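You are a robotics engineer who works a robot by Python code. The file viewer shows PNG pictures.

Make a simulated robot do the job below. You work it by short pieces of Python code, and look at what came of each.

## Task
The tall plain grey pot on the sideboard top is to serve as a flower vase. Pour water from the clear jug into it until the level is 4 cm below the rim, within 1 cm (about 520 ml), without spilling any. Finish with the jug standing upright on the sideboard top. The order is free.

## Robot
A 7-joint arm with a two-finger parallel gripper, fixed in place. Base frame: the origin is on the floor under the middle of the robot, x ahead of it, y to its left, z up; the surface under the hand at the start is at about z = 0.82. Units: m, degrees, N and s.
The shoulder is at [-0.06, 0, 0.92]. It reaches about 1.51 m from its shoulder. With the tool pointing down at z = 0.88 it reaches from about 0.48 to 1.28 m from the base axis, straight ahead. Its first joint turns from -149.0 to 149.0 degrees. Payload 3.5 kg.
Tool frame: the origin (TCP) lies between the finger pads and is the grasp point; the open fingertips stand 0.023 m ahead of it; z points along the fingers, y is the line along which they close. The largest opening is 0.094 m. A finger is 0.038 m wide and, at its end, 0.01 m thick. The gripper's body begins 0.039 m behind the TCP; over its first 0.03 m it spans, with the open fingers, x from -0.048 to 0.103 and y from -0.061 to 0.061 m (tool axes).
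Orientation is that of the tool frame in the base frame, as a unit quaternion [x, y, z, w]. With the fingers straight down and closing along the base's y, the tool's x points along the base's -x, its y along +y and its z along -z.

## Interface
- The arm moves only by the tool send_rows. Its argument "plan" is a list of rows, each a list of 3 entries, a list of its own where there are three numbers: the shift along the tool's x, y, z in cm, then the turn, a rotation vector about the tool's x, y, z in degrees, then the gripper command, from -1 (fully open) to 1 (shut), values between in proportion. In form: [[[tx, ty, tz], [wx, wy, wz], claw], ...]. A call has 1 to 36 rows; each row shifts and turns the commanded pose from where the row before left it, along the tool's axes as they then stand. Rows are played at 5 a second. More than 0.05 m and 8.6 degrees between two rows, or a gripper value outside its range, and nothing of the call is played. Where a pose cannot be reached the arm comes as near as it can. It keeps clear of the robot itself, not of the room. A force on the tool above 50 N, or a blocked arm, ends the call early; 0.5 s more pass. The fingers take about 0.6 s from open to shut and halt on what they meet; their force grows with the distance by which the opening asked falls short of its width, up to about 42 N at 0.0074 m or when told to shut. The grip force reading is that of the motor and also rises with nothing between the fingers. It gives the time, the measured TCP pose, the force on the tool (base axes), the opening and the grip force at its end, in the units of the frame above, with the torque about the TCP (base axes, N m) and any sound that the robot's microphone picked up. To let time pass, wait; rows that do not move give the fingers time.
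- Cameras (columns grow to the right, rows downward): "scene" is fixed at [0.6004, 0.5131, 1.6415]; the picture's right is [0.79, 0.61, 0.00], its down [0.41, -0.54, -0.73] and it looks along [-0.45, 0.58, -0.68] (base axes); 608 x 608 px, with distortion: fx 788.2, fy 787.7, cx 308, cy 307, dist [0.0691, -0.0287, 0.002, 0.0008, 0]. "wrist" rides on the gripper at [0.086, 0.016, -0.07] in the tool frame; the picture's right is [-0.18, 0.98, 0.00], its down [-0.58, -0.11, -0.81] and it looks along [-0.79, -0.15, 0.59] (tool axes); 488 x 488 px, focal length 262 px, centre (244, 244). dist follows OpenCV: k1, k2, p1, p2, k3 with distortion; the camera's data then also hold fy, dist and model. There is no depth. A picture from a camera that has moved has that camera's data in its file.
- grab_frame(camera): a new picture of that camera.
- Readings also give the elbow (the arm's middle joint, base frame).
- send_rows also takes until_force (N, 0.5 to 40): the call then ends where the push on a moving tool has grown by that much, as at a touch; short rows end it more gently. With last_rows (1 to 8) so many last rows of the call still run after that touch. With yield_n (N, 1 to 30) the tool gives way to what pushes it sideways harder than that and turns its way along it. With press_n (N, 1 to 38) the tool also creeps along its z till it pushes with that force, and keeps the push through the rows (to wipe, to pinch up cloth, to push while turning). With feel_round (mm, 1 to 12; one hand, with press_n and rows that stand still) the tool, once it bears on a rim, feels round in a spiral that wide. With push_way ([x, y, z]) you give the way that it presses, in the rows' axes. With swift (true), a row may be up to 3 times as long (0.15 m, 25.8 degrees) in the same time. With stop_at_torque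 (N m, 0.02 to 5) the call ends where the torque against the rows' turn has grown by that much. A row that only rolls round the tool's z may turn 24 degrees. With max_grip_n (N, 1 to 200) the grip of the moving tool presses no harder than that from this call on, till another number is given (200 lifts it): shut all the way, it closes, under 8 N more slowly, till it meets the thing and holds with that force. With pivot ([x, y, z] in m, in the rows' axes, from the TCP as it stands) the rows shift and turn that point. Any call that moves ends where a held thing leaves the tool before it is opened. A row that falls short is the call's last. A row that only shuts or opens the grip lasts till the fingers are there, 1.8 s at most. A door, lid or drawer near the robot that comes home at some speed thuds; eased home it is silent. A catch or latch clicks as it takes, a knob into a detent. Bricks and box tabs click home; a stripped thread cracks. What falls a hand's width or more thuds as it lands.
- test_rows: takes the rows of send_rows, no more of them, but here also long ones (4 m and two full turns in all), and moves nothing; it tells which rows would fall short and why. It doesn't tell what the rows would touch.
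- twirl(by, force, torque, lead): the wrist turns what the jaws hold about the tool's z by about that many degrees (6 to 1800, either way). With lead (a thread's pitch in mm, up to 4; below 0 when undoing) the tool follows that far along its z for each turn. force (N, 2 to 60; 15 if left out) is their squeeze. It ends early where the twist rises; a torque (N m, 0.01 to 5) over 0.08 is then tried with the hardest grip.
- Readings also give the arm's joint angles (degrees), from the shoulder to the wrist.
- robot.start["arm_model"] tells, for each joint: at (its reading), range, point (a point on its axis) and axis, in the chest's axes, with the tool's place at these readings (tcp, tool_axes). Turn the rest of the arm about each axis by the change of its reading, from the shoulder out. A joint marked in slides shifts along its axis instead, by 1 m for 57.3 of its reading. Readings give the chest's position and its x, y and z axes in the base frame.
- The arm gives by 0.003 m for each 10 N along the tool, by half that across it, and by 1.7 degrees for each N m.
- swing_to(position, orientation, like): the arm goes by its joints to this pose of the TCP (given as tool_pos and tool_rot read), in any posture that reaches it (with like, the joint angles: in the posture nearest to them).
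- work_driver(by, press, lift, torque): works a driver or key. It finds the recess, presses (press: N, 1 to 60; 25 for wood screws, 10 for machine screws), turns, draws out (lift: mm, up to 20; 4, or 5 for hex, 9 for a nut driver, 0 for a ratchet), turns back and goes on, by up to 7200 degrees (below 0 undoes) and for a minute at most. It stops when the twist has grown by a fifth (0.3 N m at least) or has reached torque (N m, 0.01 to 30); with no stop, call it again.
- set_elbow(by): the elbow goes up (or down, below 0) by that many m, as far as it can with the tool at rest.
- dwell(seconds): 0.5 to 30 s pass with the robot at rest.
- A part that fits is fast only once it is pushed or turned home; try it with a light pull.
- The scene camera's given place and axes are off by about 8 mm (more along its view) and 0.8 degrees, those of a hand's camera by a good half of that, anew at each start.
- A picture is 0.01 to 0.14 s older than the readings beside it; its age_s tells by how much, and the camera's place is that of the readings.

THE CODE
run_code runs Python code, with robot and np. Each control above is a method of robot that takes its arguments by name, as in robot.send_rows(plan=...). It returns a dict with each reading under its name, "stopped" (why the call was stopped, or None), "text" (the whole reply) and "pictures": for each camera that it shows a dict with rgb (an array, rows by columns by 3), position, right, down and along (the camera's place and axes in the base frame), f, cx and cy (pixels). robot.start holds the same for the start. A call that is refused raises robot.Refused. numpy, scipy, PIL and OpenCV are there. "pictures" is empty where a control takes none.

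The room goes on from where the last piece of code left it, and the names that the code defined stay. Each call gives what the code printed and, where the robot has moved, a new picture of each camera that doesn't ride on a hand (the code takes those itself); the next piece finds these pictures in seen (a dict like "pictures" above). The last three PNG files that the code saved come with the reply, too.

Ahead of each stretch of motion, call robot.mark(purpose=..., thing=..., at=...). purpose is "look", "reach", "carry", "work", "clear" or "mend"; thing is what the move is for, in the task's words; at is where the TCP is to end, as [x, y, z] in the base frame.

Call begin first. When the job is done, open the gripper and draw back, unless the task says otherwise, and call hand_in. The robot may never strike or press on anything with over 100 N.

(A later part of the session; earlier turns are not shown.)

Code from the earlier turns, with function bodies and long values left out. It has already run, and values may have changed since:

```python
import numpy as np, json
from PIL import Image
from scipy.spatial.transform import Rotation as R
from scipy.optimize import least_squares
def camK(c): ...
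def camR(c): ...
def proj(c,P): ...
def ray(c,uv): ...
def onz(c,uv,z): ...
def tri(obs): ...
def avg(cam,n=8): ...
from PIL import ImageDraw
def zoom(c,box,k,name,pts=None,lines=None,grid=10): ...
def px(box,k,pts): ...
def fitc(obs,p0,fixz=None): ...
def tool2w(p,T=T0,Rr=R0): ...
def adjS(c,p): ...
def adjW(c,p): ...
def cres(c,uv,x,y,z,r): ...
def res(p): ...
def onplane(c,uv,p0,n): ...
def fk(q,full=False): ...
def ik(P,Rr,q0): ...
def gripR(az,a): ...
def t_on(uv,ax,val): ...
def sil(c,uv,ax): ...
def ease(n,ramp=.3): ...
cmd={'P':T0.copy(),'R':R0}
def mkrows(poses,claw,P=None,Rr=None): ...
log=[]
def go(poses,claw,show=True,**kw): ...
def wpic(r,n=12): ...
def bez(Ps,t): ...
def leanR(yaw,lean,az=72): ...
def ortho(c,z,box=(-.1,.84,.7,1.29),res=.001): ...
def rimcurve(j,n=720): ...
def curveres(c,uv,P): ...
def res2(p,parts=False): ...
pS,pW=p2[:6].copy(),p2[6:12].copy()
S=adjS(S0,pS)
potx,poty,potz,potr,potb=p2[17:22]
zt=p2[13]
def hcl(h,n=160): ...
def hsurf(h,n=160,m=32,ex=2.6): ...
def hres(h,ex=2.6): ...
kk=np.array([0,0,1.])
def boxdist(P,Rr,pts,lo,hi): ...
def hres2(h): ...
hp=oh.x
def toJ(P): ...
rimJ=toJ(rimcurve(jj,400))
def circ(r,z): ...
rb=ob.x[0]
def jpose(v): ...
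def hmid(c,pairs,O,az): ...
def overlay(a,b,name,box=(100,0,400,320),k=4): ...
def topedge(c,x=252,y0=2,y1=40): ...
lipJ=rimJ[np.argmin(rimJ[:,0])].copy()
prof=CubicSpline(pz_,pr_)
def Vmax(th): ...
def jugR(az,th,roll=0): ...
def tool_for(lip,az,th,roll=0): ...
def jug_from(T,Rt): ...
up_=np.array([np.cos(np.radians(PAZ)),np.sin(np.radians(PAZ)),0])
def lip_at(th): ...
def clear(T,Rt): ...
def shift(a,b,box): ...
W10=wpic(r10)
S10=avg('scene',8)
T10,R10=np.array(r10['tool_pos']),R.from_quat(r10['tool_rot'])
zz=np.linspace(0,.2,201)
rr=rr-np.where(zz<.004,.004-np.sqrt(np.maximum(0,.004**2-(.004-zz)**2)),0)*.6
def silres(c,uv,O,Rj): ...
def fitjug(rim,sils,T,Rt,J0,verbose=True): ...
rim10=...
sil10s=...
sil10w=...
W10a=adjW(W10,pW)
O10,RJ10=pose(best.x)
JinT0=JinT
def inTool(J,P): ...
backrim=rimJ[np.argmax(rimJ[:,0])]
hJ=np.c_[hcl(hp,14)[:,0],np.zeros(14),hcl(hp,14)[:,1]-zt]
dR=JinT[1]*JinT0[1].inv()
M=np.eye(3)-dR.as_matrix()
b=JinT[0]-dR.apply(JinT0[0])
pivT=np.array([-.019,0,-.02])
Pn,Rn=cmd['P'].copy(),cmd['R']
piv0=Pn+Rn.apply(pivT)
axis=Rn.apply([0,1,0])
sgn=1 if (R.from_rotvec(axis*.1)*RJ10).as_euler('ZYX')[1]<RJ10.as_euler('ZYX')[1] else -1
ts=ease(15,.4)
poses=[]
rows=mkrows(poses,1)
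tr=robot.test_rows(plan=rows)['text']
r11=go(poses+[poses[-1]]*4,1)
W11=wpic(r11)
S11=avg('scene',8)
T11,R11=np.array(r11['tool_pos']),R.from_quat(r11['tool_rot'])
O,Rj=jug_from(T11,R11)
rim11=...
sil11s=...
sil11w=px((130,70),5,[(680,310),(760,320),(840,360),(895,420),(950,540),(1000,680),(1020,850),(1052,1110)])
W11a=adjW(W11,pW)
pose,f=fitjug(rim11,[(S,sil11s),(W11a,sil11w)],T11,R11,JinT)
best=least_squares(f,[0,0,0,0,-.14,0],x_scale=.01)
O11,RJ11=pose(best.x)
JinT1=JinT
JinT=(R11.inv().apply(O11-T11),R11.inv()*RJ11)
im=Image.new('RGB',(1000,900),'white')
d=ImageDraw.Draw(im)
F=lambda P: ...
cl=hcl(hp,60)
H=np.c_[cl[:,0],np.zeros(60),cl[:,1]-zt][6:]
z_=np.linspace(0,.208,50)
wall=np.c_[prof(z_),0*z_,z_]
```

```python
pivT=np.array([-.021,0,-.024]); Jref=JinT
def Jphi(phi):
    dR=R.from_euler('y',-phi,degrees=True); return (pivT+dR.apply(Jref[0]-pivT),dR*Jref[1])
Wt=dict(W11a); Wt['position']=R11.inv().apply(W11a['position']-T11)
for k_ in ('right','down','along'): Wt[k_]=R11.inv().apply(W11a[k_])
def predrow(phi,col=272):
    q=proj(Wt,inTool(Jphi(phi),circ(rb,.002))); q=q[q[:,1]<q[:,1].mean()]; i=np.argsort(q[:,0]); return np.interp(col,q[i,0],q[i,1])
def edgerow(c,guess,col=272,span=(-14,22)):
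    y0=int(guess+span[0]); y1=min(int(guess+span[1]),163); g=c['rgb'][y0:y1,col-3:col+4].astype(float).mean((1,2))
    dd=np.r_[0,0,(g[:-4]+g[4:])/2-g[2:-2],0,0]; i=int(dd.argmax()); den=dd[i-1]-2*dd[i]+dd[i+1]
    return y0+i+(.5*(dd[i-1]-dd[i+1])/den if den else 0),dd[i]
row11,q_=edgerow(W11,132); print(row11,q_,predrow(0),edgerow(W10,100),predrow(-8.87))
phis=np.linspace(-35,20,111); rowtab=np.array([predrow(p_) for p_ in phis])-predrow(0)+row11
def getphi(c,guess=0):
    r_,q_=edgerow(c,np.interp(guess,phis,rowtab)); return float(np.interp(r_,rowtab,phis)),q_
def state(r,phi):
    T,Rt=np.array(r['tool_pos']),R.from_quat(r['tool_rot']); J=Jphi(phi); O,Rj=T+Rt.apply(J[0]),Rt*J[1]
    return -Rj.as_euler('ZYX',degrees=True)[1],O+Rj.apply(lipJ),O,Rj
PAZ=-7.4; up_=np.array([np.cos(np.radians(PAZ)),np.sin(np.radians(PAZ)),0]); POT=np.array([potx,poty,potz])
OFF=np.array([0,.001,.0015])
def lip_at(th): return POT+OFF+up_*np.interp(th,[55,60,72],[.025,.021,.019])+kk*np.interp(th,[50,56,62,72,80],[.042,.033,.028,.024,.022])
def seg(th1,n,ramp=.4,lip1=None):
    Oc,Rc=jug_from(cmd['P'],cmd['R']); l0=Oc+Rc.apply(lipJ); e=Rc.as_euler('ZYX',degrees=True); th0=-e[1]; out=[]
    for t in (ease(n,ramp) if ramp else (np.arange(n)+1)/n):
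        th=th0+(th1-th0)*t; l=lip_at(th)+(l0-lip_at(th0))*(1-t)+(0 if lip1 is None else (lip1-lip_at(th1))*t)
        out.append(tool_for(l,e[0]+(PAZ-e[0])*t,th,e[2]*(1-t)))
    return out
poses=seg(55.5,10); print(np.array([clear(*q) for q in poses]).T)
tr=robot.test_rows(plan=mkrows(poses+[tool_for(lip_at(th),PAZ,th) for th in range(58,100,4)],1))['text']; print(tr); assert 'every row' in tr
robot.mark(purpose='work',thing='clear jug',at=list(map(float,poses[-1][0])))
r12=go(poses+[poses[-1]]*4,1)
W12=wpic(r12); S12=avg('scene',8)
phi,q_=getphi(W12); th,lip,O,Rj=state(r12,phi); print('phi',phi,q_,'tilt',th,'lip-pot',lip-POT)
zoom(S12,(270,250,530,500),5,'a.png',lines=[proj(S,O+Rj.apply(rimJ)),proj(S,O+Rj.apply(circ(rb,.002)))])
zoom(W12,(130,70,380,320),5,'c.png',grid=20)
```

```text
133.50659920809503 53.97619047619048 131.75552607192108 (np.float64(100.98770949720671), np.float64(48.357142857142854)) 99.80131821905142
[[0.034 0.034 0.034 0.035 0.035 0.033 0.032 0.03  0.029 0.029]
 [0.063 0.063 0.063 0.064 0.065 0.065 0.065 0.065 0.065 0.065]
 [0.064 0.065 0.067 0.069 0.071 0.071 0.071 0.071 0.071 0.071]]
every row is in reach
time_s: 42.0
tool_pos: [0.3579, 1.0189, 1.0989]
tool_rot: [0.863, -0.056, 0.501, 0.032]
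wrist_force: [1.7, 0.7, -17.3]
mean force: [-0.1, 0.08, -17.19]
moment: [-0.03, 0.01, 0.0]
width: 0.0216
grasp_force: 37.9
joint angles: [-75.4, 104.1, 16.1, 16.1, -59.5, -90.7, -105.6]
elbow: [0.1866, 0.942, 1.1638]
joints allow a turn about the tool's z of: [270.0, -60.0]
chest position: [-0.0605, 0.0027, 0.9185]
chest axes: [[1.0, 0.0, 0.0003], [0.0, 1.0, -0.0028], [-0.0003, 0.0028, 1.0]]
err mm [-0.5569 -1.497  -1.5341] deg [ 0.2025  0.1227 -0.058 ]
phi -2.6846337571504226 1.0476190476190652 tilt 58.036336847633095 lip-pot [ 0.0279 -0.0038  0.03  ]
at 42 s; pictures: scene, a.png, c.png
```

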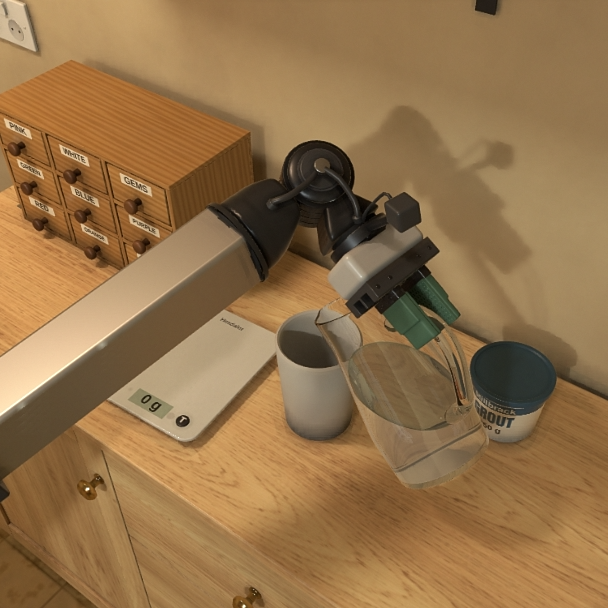

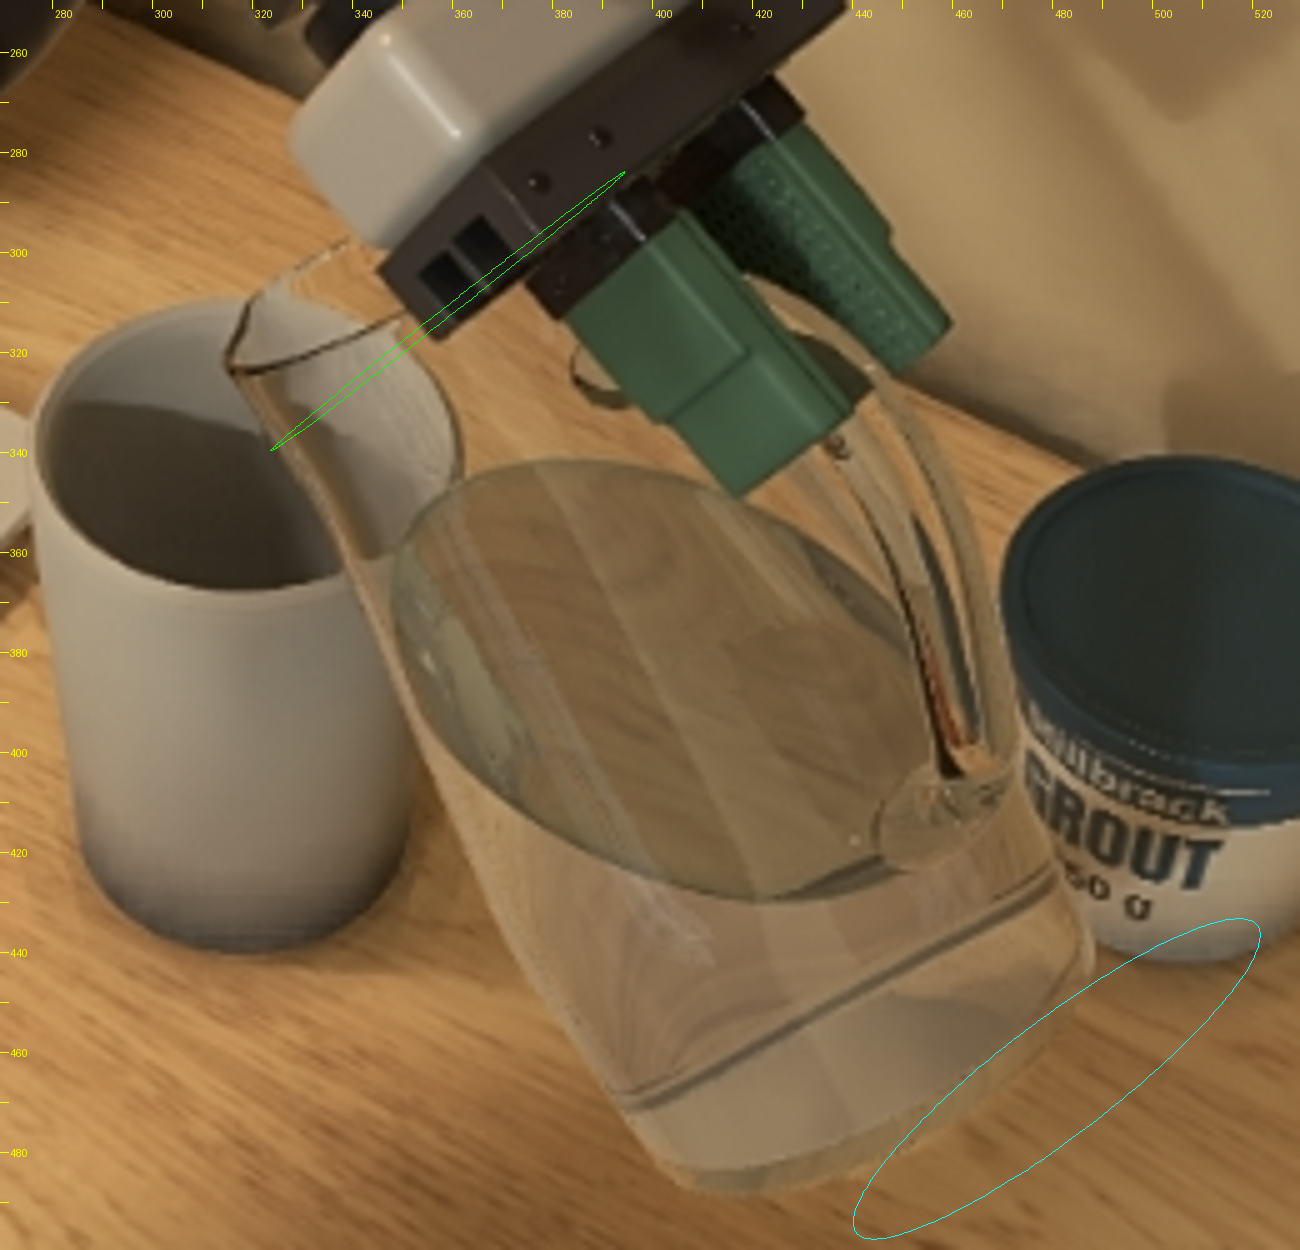

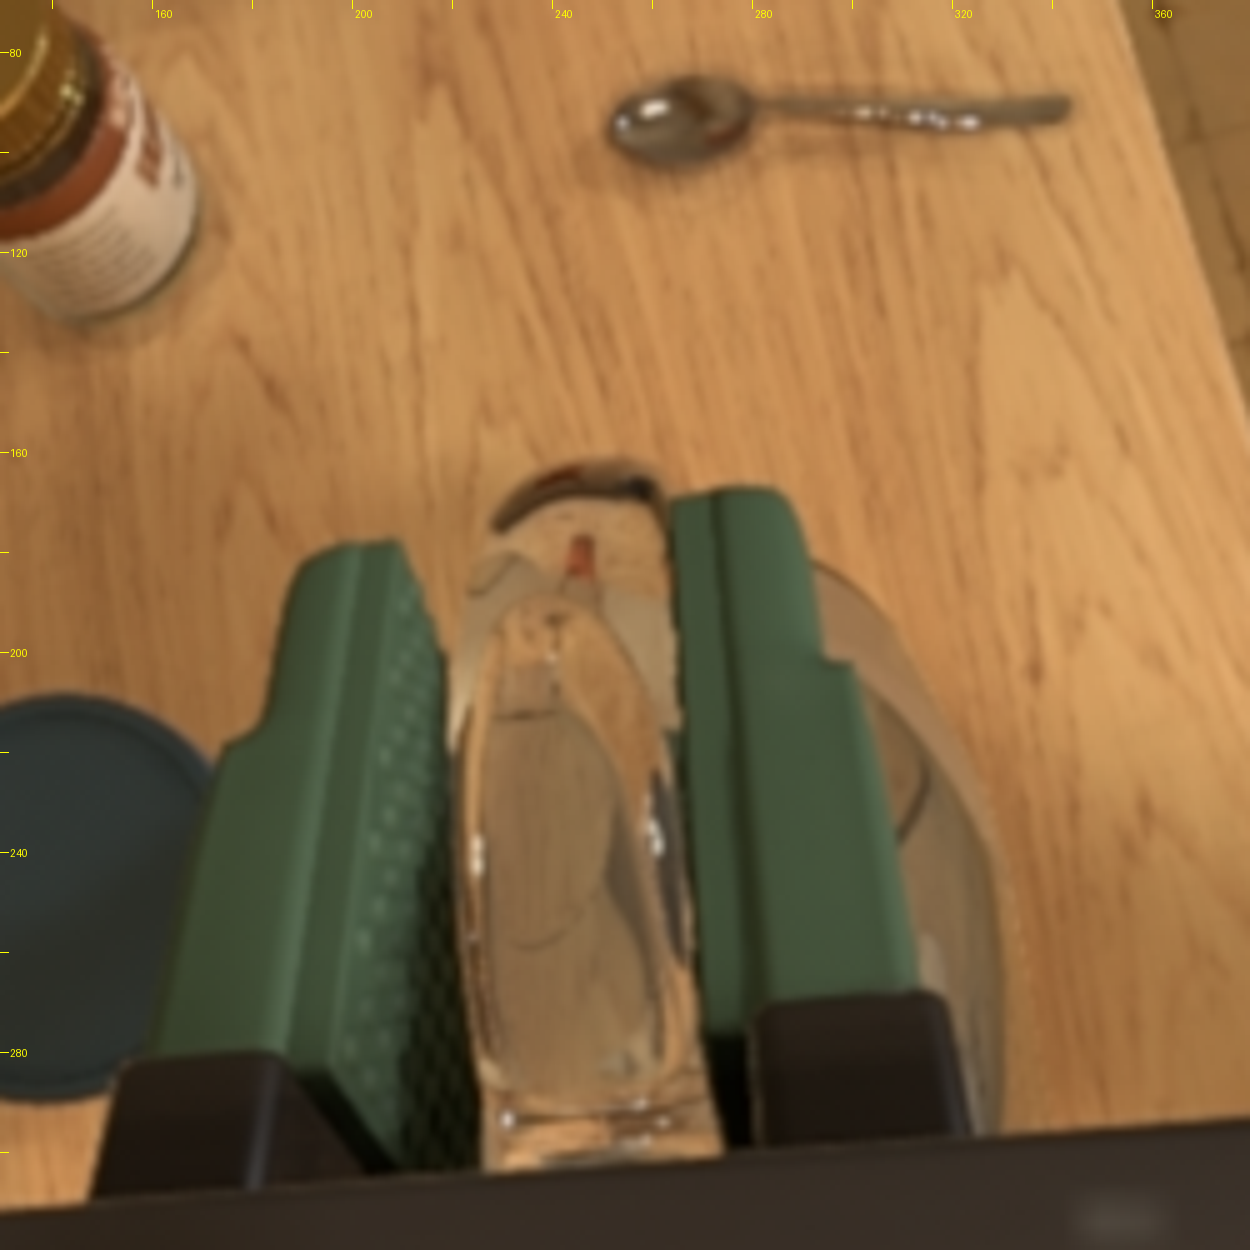

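```python
rim12=px((270,250),5,[(342,245),(300,265),(262,288),(246,310),(236,345),(229,368),(250,372),(300,360),(350,342),(395,320)])
sil12s=px((270,250),5,[(310,490),(355,590),(395,690),(450,820),(520,960),(590,1070),(660,1165),(740,1195),(840,1175),(960,1120),(1050,1040),(1095,960),(1085,910),(1050,840)])
sil12w=px((130,70),5,[(820,560),(865,590),(915,660),(965,760),(1010,880),(1035,1000)])
W12a=adjW(W12,pW); T12,R12=np.array(r12['tool_pos']),R.from_quat(r12['tool_rot'])
pose,f=fitjug(rim12,[(S,sil12s),(W12a,sil12w)],T12,R12,JinT)
best=least_squares(f,[0,0,0,0,-.2,0],x_scale=.01)
print(best.x[:3],np.degrees(best.x[3:]),np.round(best.fun,1)); O12,RJ12=pose(best.x); print('jug',O12,RJ12.as_euler('ZYX',degrees=True),'lip',O12+RJ12.apply(lipJ))
JinT2=JinT; JinT=(R12.inv().apply(O12-T12),R12.inv()*RJ12); print('clear',clear(T12,R12))
for J in (JinT2,JinT): print('back rim in tool',inTool(J,backrim)); print(inTool(J,hJ[1:9]).T)
zoom(S12,(270,250,520,510),5,'a.png',lines=[proj(S,O12+RJ12.apply(rimJ)),proj(S,O12+RJ12.apply(circ(rb,.002)))])
def sketch(Js,name):
    im=Image.new('RGB',(1000,900),'white'); d=ImageDraw.Draw(im); F=lambda P:[(600+p_[0]*6000,500+p_[2]*6000) for p_ in P]
    for x0,z0,x1,z1,col in ((-.019,-.025,.019,.023,'green'),(-.02,-.036,.02,-.025,'black'),(-.022,-.056,.022,-.037,'black'),(-.048,-.079,-.022,-.048,'black')):
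        d.rectangle(F([(x0,0,z0),(x1,0,z1)]),outline=col)
    for J,col in zip(Js,('grey','blue','red','orange','purple')):
        d.line(F(inTool(J,H)),fill=col,width=3); d.line(F(inTool(J,wall)),fill=col,width=2)
    im.save(name)
sketch([JinT1,JinT2,JinT],'b.png')
```

```text
[-0.0023  0.0004  0.0057] [  0.3584 -13.6951   0.2399] [ 0.1 -0.8 -1.5  0.6  2.1 -0.8 -0.2  0.5  0.1  0.7 -0.1  0.3  0.6  0.4 -0.1  0.1  0.5  0.9  0.1  0.5 -0.4  1.   0.8 -0.6 -0.2  0.4 -0.6 -1.3  0.2
  1.  -0.4  0.4  1.   0.3  0.2]
jug [0.4058 1.012  0.9108] [ -7.8524 -41.6544   0.7651] lip [0.2227 1.0344 1.0252]
clear [0.016 0.055 0.052]
back rim in tool [-0.0317  0.0018 -0.0476]
[[-0.0326 -0.0153 -0.0001  0.0108  0.0164  0.0178  0.0165  0.0131]
 [ 0.0022  0.0022  0.0023  0.0023  0.0023  0.0023  0.0023  0.0023]
 [-0.0243 -0.0234 -0.0164 -0.0048  0.0088  0.0222  0.0345  0.0458]]
back rim in tool [-0.0269  0.0022 -0.0462]
[[-0.0332 -0.0166 -0.0036  0.0043  0.0066  0.0047  0.0006 -0.0054]
 [ 0.0025  0.0026  0.0026  0.0026  0.0026  0.0025  0.0024  0.0023]
 [-0.0238 -0.0188 -0.0084  0.0054  0.02    0.0334  0.0449  0.0551]]
at 42 s; pictures: a.png, b.png
```

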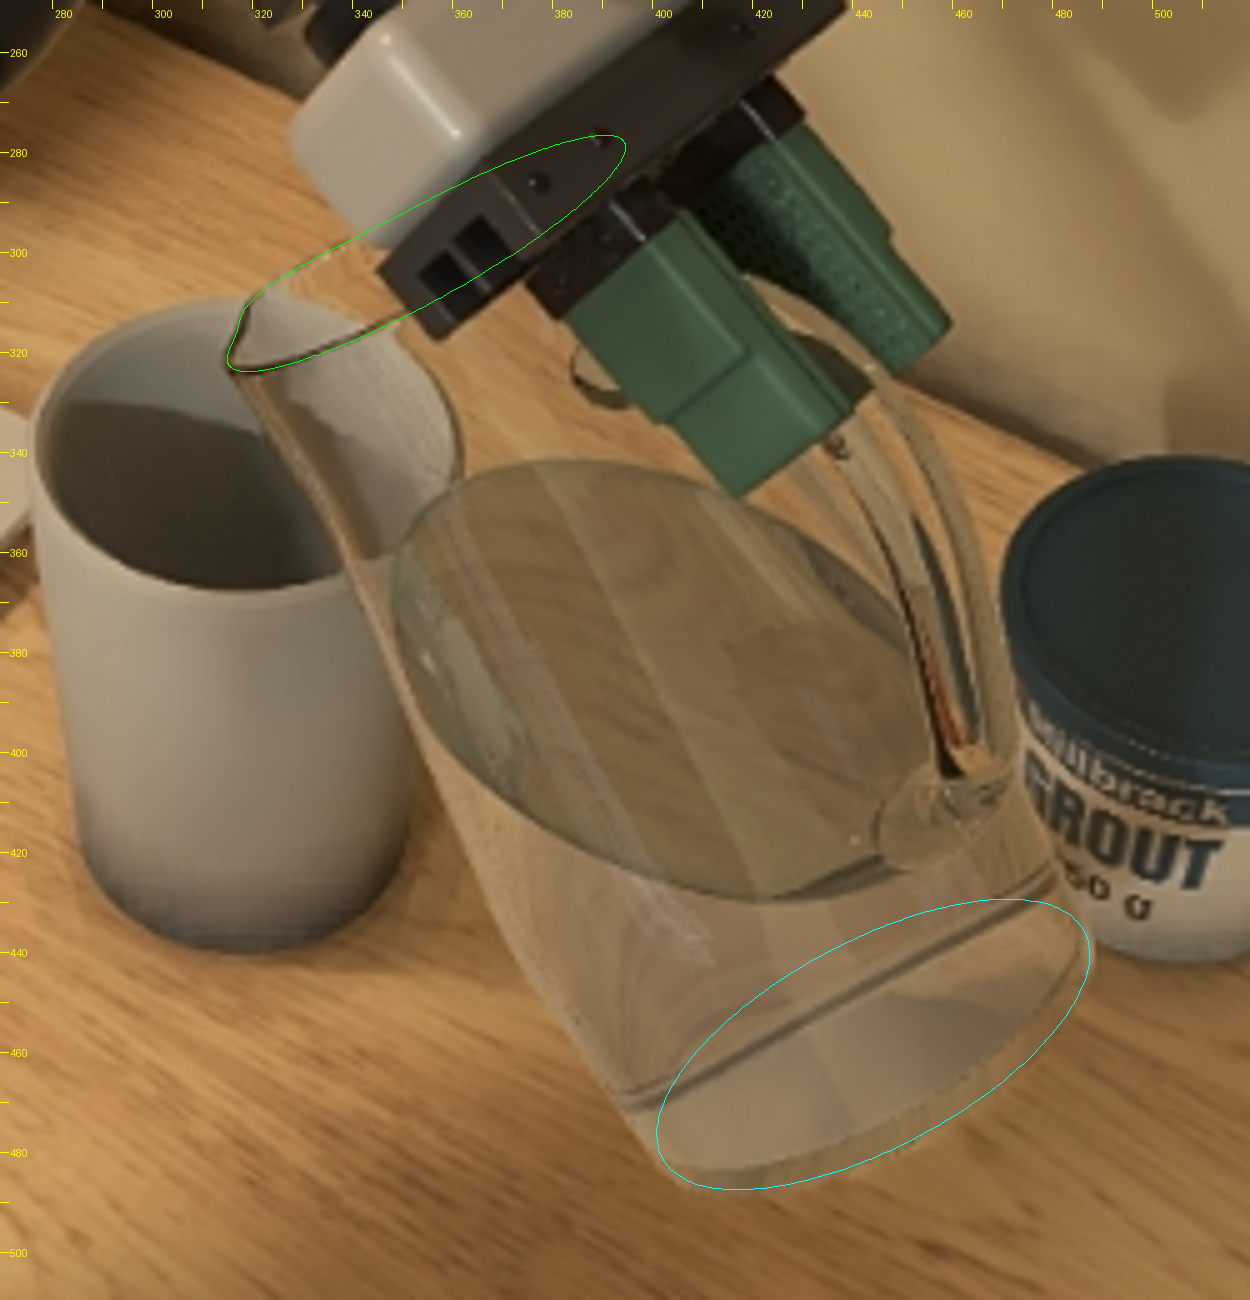

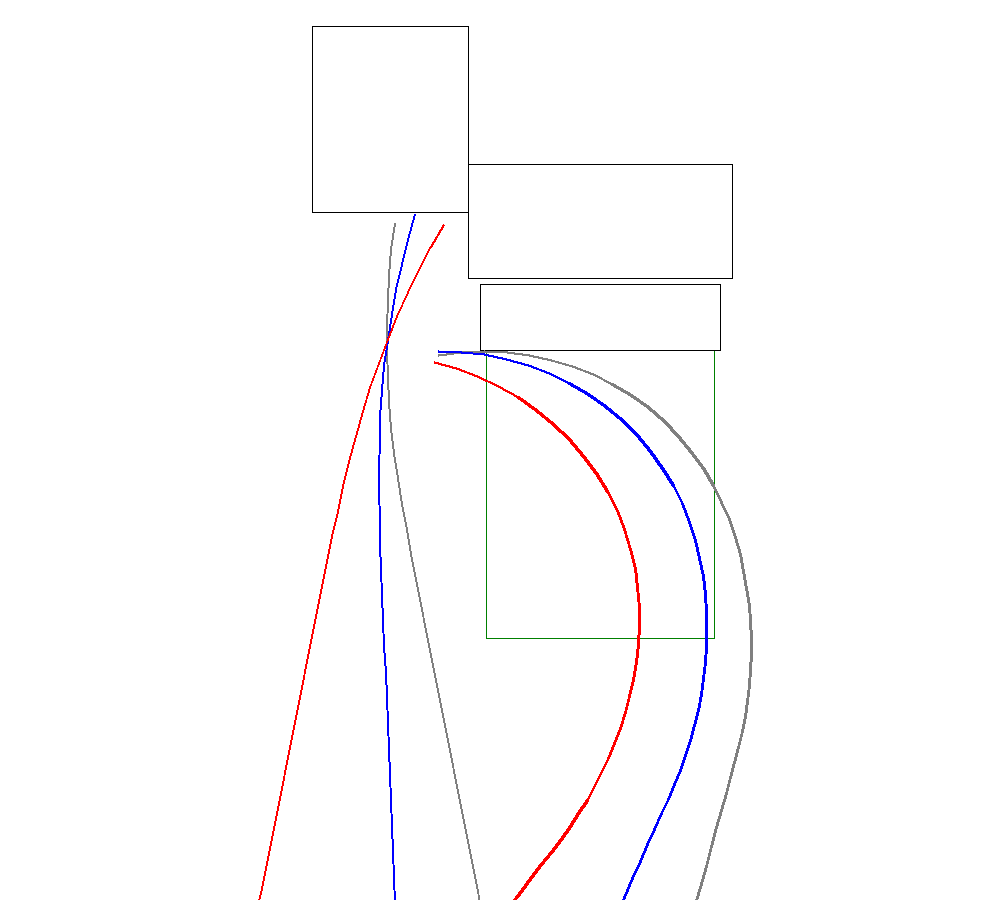

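```python
pivT=np.array([-.030,0,-.035]); Jref=JinT
def arcrow(c):
    g=c['rgb'][150:200,243:254].astype(float).mean((1,2)); dd=np.r_[0,0,0,(g[:-6]+g[6:])/2-g[3:-3],0,0,0]; dd[24:]*=.8; i=int(dd.argmax()); den=dd[i-1]-2*dd[i]+dd[i+1]
    return 150+i+.5*(dd[i-1]-dd[i+1])/den,dd[i]
arc12,q_=arcrow(W12); print(arc12,q_)
def getphi(c): r_,q_=arcrow(c); return (r_-arc12)/2.3,q_
OFF=np.array([0,.001,.0015])
for tgt,n in ((48.5,7),(55,7)):
    poses=seg(tgt,n,.45); print(np.array([clear(*q) for q in poses]).T[0])
    tr=robot.test_rows(plan=mkrows(poses,1))['text']; assert 'every row' in tr,tr
    robot.mark(purpose='work',thing='clear jug',at=list(map(float,poses[-1][0])))
    r13=go(poses+[poses[-1]]*2,1,show=False); W13=wpic(r13,6)
    phi,q_=getphi(W13); th,lip,O,Rj=state(r13,phi); print(r13['time_s'],r13['width'],r13['grasp_force'],r13['moment'],r13['mean force'],'phi',round(phi,2),round(q_),'tilt',round(th,1),'lip-pot',lip-POT)
    if abs(phi)>2.5 or r13['stopped']: break
S13=avg('scene',8)
zoom(S13,(270,250,530,500),5,'a.png',lines=[proj(S,O+Rj.apply(rimJ)),proj(S,O+Rj.apply(circ(rb,.002)))])
overlay(W12,W13,'c.png',(130,70,380,320),5)
```

```text
167.79168461869884 47.83333333333333
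[0.017 0.019 0.022 0.025 0.027 0.029 0.029]
43.9 0.0213 36.3 [0.03, -0.06, 0.01] [0.09, -0.18, -16.99] phi 7.26 41 tilt 41.2 lip-pot [ 0.0149 -0.0019  0.0541]
at 44 s; pictures: scene, a.png, c.png
```

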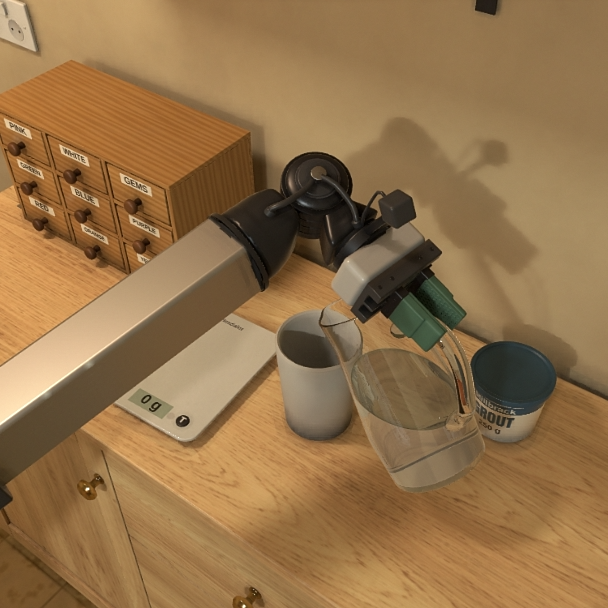

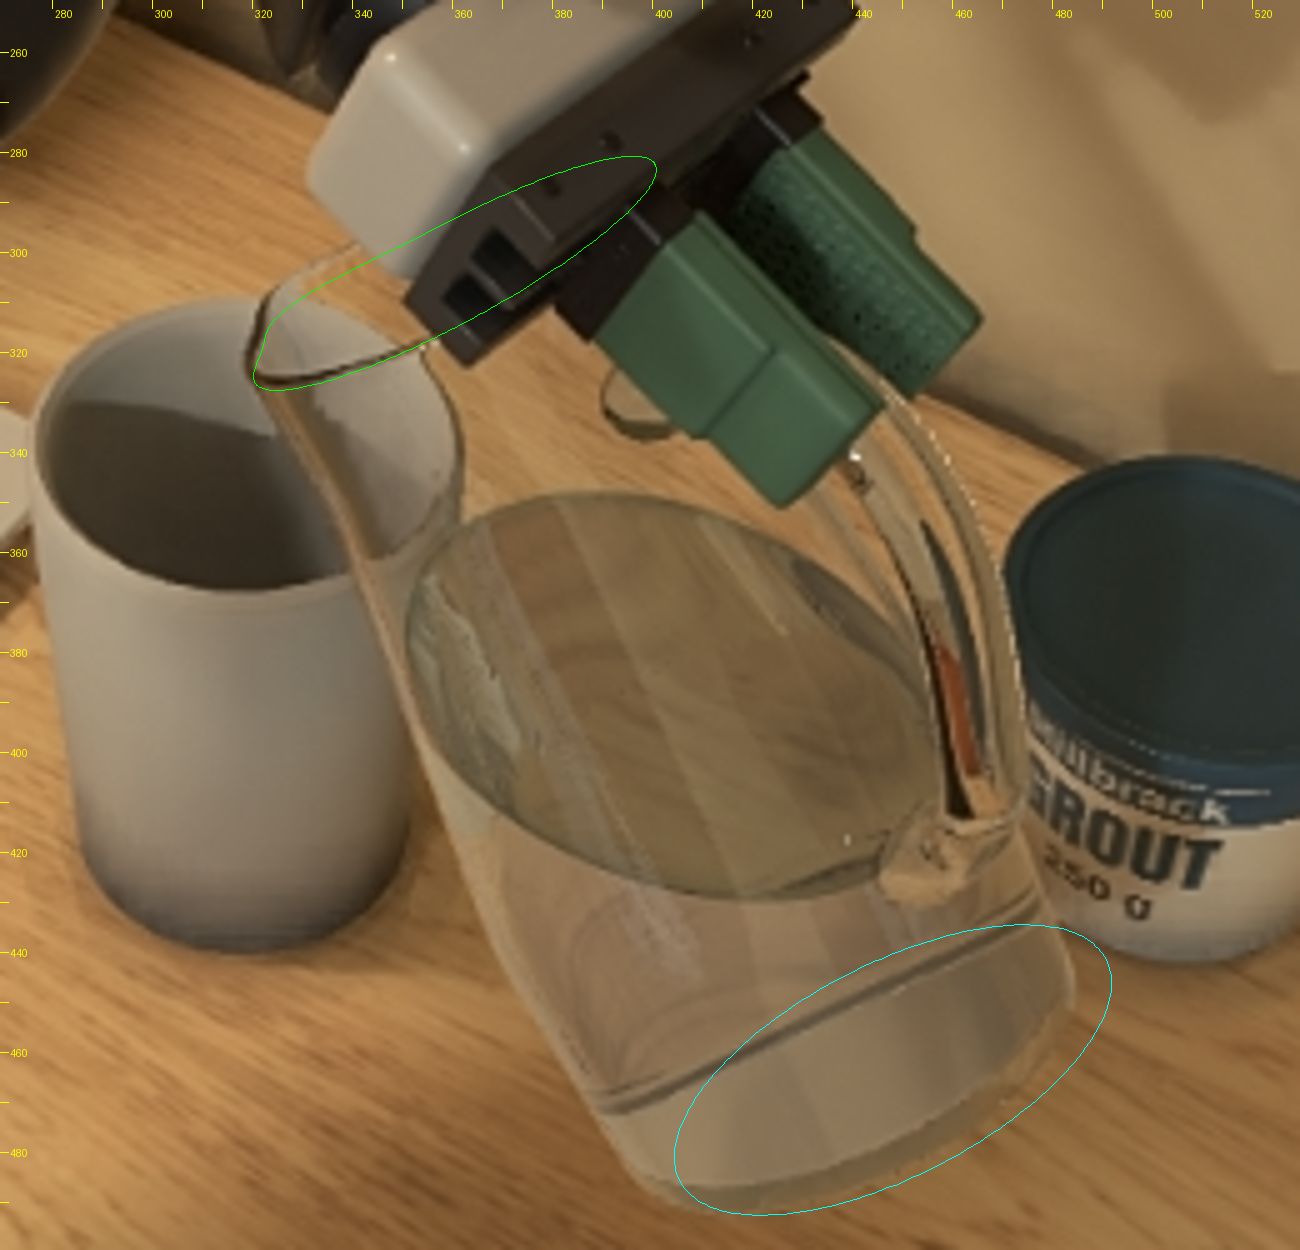

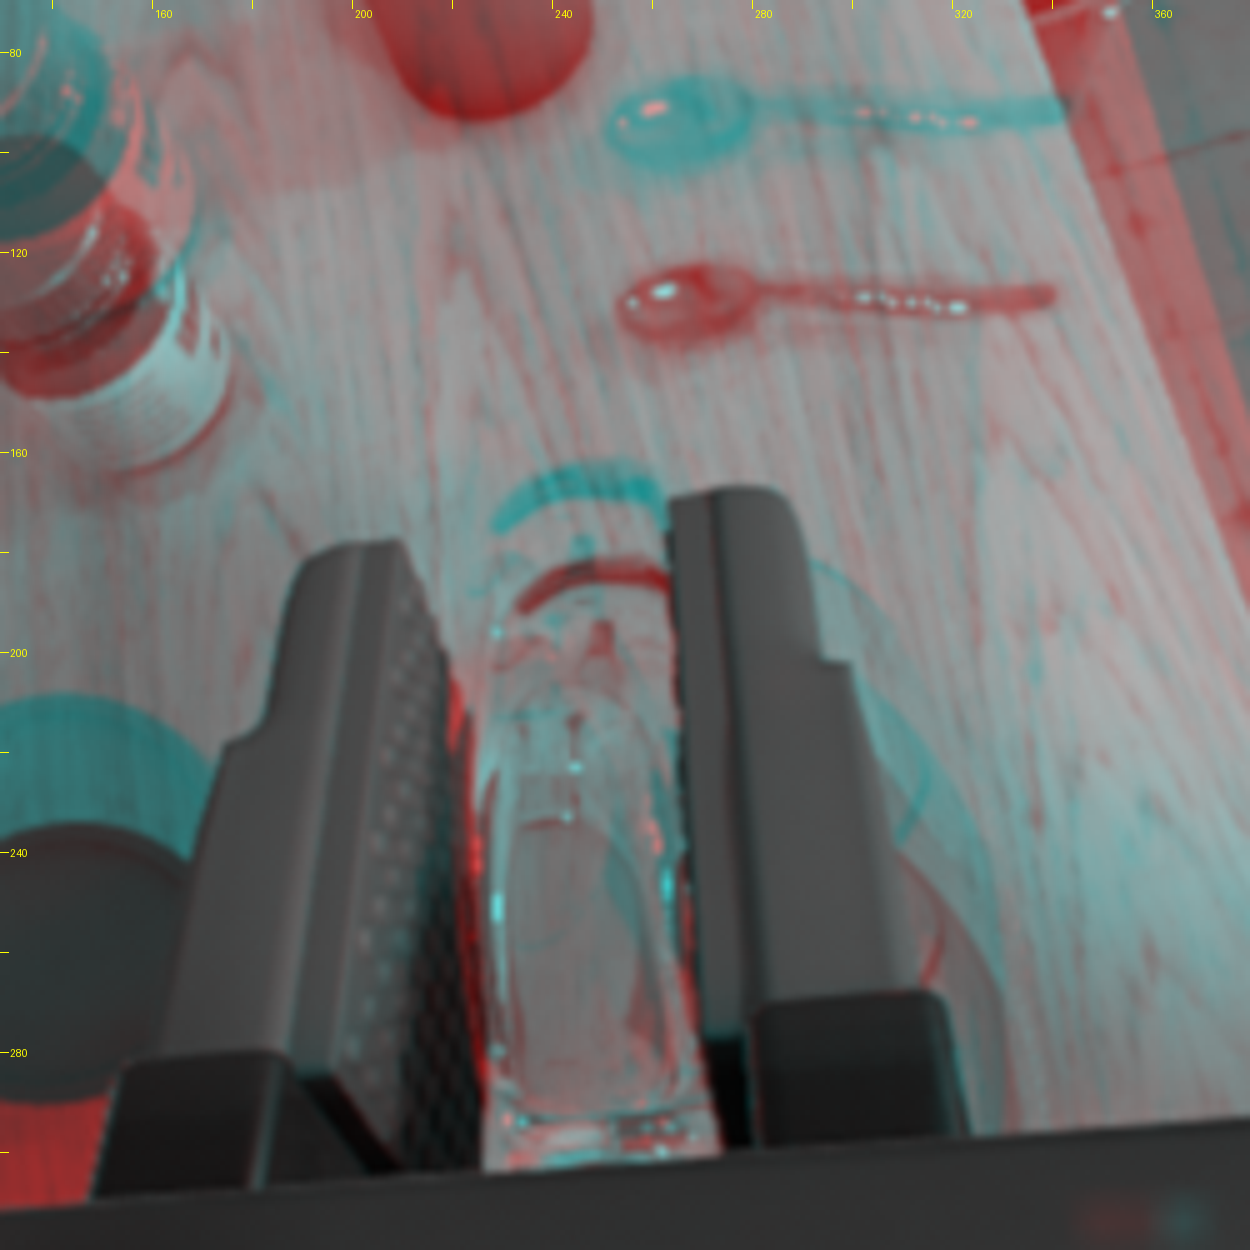

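```python
zoom(S13,(290,270,500,510),5,'a.png')
zoom(W13,(170,150,350,310),7,'b.png',grid=20)
print([ (r['time_s'],r['width'],r['grasp_force']) for r in log])
```

```text
[(3.3, 0.094, 0.1), (6.8, 0.094, 0.0), (10.1, 0.0541, 0.1), (13.2, 0.0222, 41.8), (15.0, 0.0321, 0.6), (21.1, 0.0403, 0.0), (23.9, 0.0222, 41.1), (26.2, 0.0224, 40.4), (34.8, 0.0221, 39.3), (38.9, 0.022, 38.5), (42.0, 0.0216, 37.9), (43.9, 0.0213, 36.3)]
at 44 s; pictures: a.png, b.png
```

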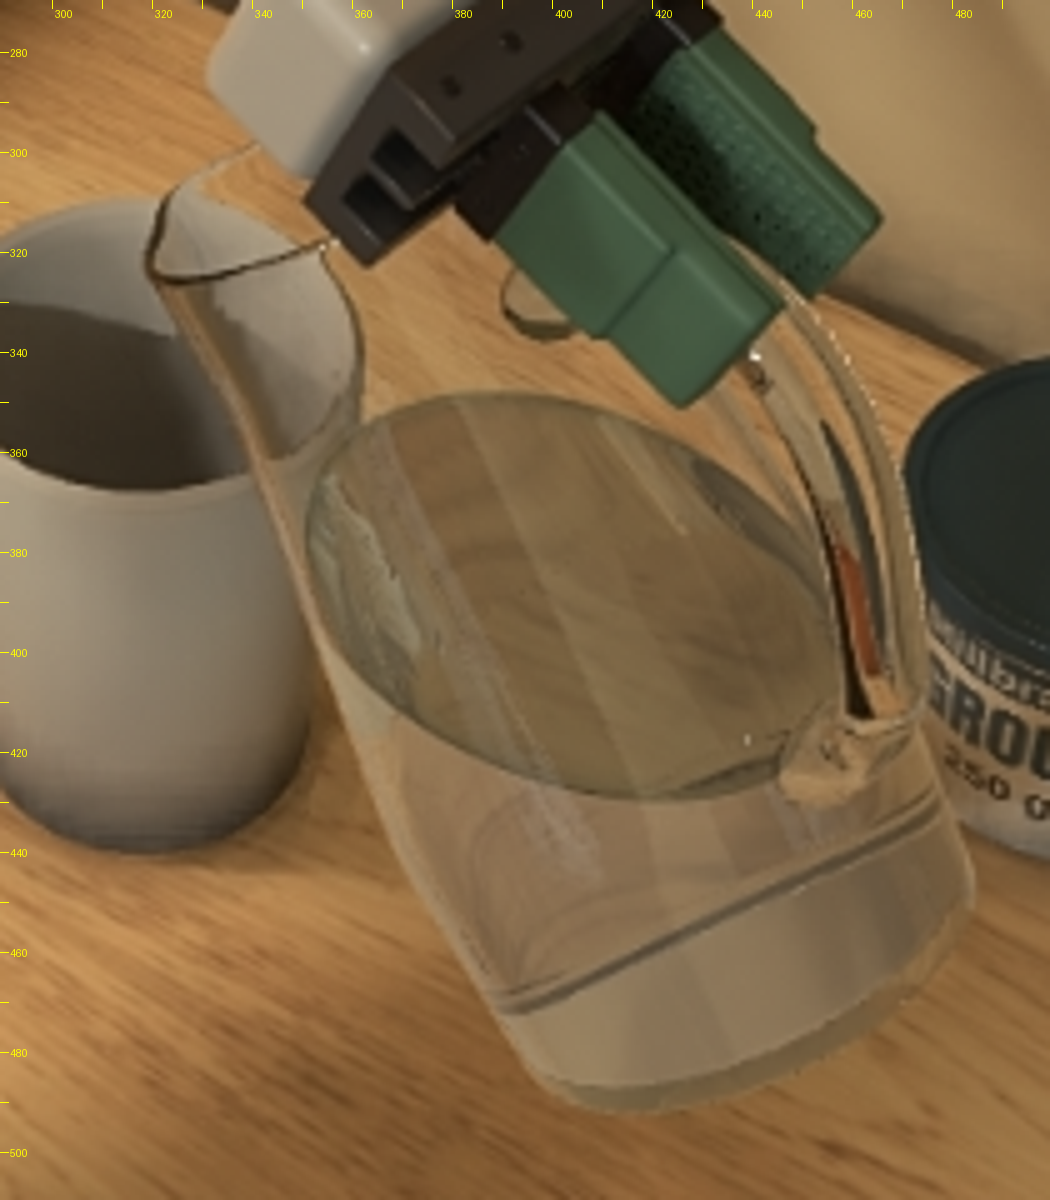

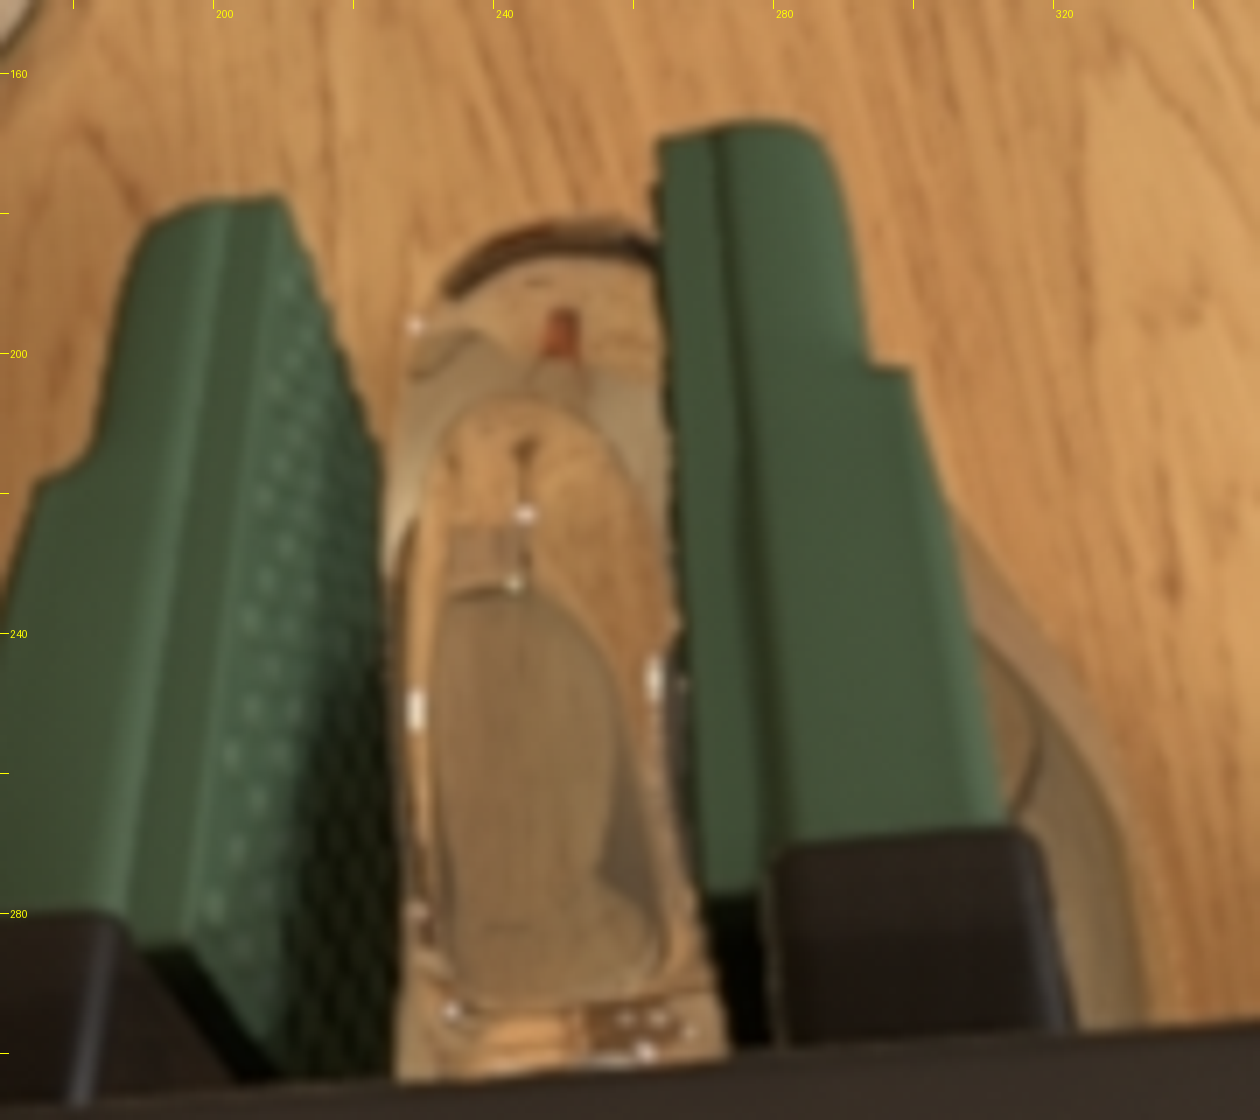

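```python
rim13=px((290,270),5,[(250,148),(210,168),(175,192),(162,215),(153,245),(150,268),(175,282),(220,276),(280,260),(315,248)])
sil13s=px((290,270),5,[(222,390),(262,500),(300,600),(345,720),(400,860),(470,980),(540,1085),(630,1113),(740,1096),(850,1045),(930,980),(976,890),(962,840)])
sil13w=px((170,150),7,[(950,505),(1010,585),(1070,690),(1125,810),(1150,950)])
W13a=adjW(W13,pW); T13,R13=np.array(r13['tool_pos']),R.from_quat(r13['tool_rot'])
pose,f=fitjug(rim13,[(S,sil13s),(W13a,sil13w)],T13,R13,JinT)
best=least_squares(f,[0,0,0,0,-.15,0],x_scale=.01)
print(best.x[:3],np.degrees(best.x[3:]),np.round(best.fun,1)); O13,RJ13=pose(best.x); print('jug',O13,RJ13.as_euler('ZYX',degrees=True),'lip',O13+RJ13.apply(lipJ))
JinT3=JinT; JinT=(R13.inv().apply(O13-T13),R13.inv()*RJ13); print('clear',clear(T13,R13)); print(T13,r13['joint angles'],R13.apply([0,0,1]))
for J in (JinT3,JinT): print('back rim in tool',inTool(J,backrim)); print(inTool(J,hJ[1:9]).T)
zoom(S13,(270,250,520,510),5,'a.png',lines=[proj(S,O13+RJ13.apply(rimJ)),proj(S,O13+RJ13.apply(circ(rb,.002)))])
sketch([JinT2,JinT3,JinT],'b.png')
```

```text
[-0.008  -0.0007  0.004 ] [ -1.0123 -10.5809   1.1886] [-1.1 -0.8 -0.8  0.   0.1  0.1 -0.6  0.6  0.5  0.1 -0.2  0.9  0.3 -0.2  0.6  0.4  1.6  1.7  1.6  1.4  1.6  1.7  0.2  0.4 -0.6 -1.1 -0.3 -1.6 -1.3
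 -0.7  0.7 -0.9  1. ]
jug [0.4002 1.0129 0.8986] [ -9.5297 -37.8583   0.911 ] lip [0.2257 1.0389 1.025 ]
clear [0.013 0.053 0.042]
[0.3644 1.0187 1.1025] [-75.5, 103.3, 16.0, 16.0, -66.2, -89.0, -105.1] [ 0.9126 -0.1233 -0.3899]
back rim in tool [-0.0269  0.0022 -0.0462]
[[-0.0332 -0.0166 -0.0036  0.0043  0.0066  0.0047  0.0006 -0.0054]
 [ 0.0025  0.0026  0.0026  0.0026  0.0026  0.0025  0.0024  0.0023]
 [-0.0238 -0.0188 -0.0084  0.0054  0.02    0.0334  0.0449  0.0551]]
back rim in tool [-0.0298  0.0007 -0.0449]
[[-0.0401 -0.0248 -0.0138 -0.0086 -0.0091 -0.0133 -0.0196 -0.0273]
 [ 0.0012  0.0018  0.0023  0.0026  0.0029  0.0029  0.0029  0.0029]
 [-0.0241 -0.0161 -0.0035  0.0115  0.0263  0.0391  0.0497  0.0586]]
at 44 s; pictures: a.png, b.png
```

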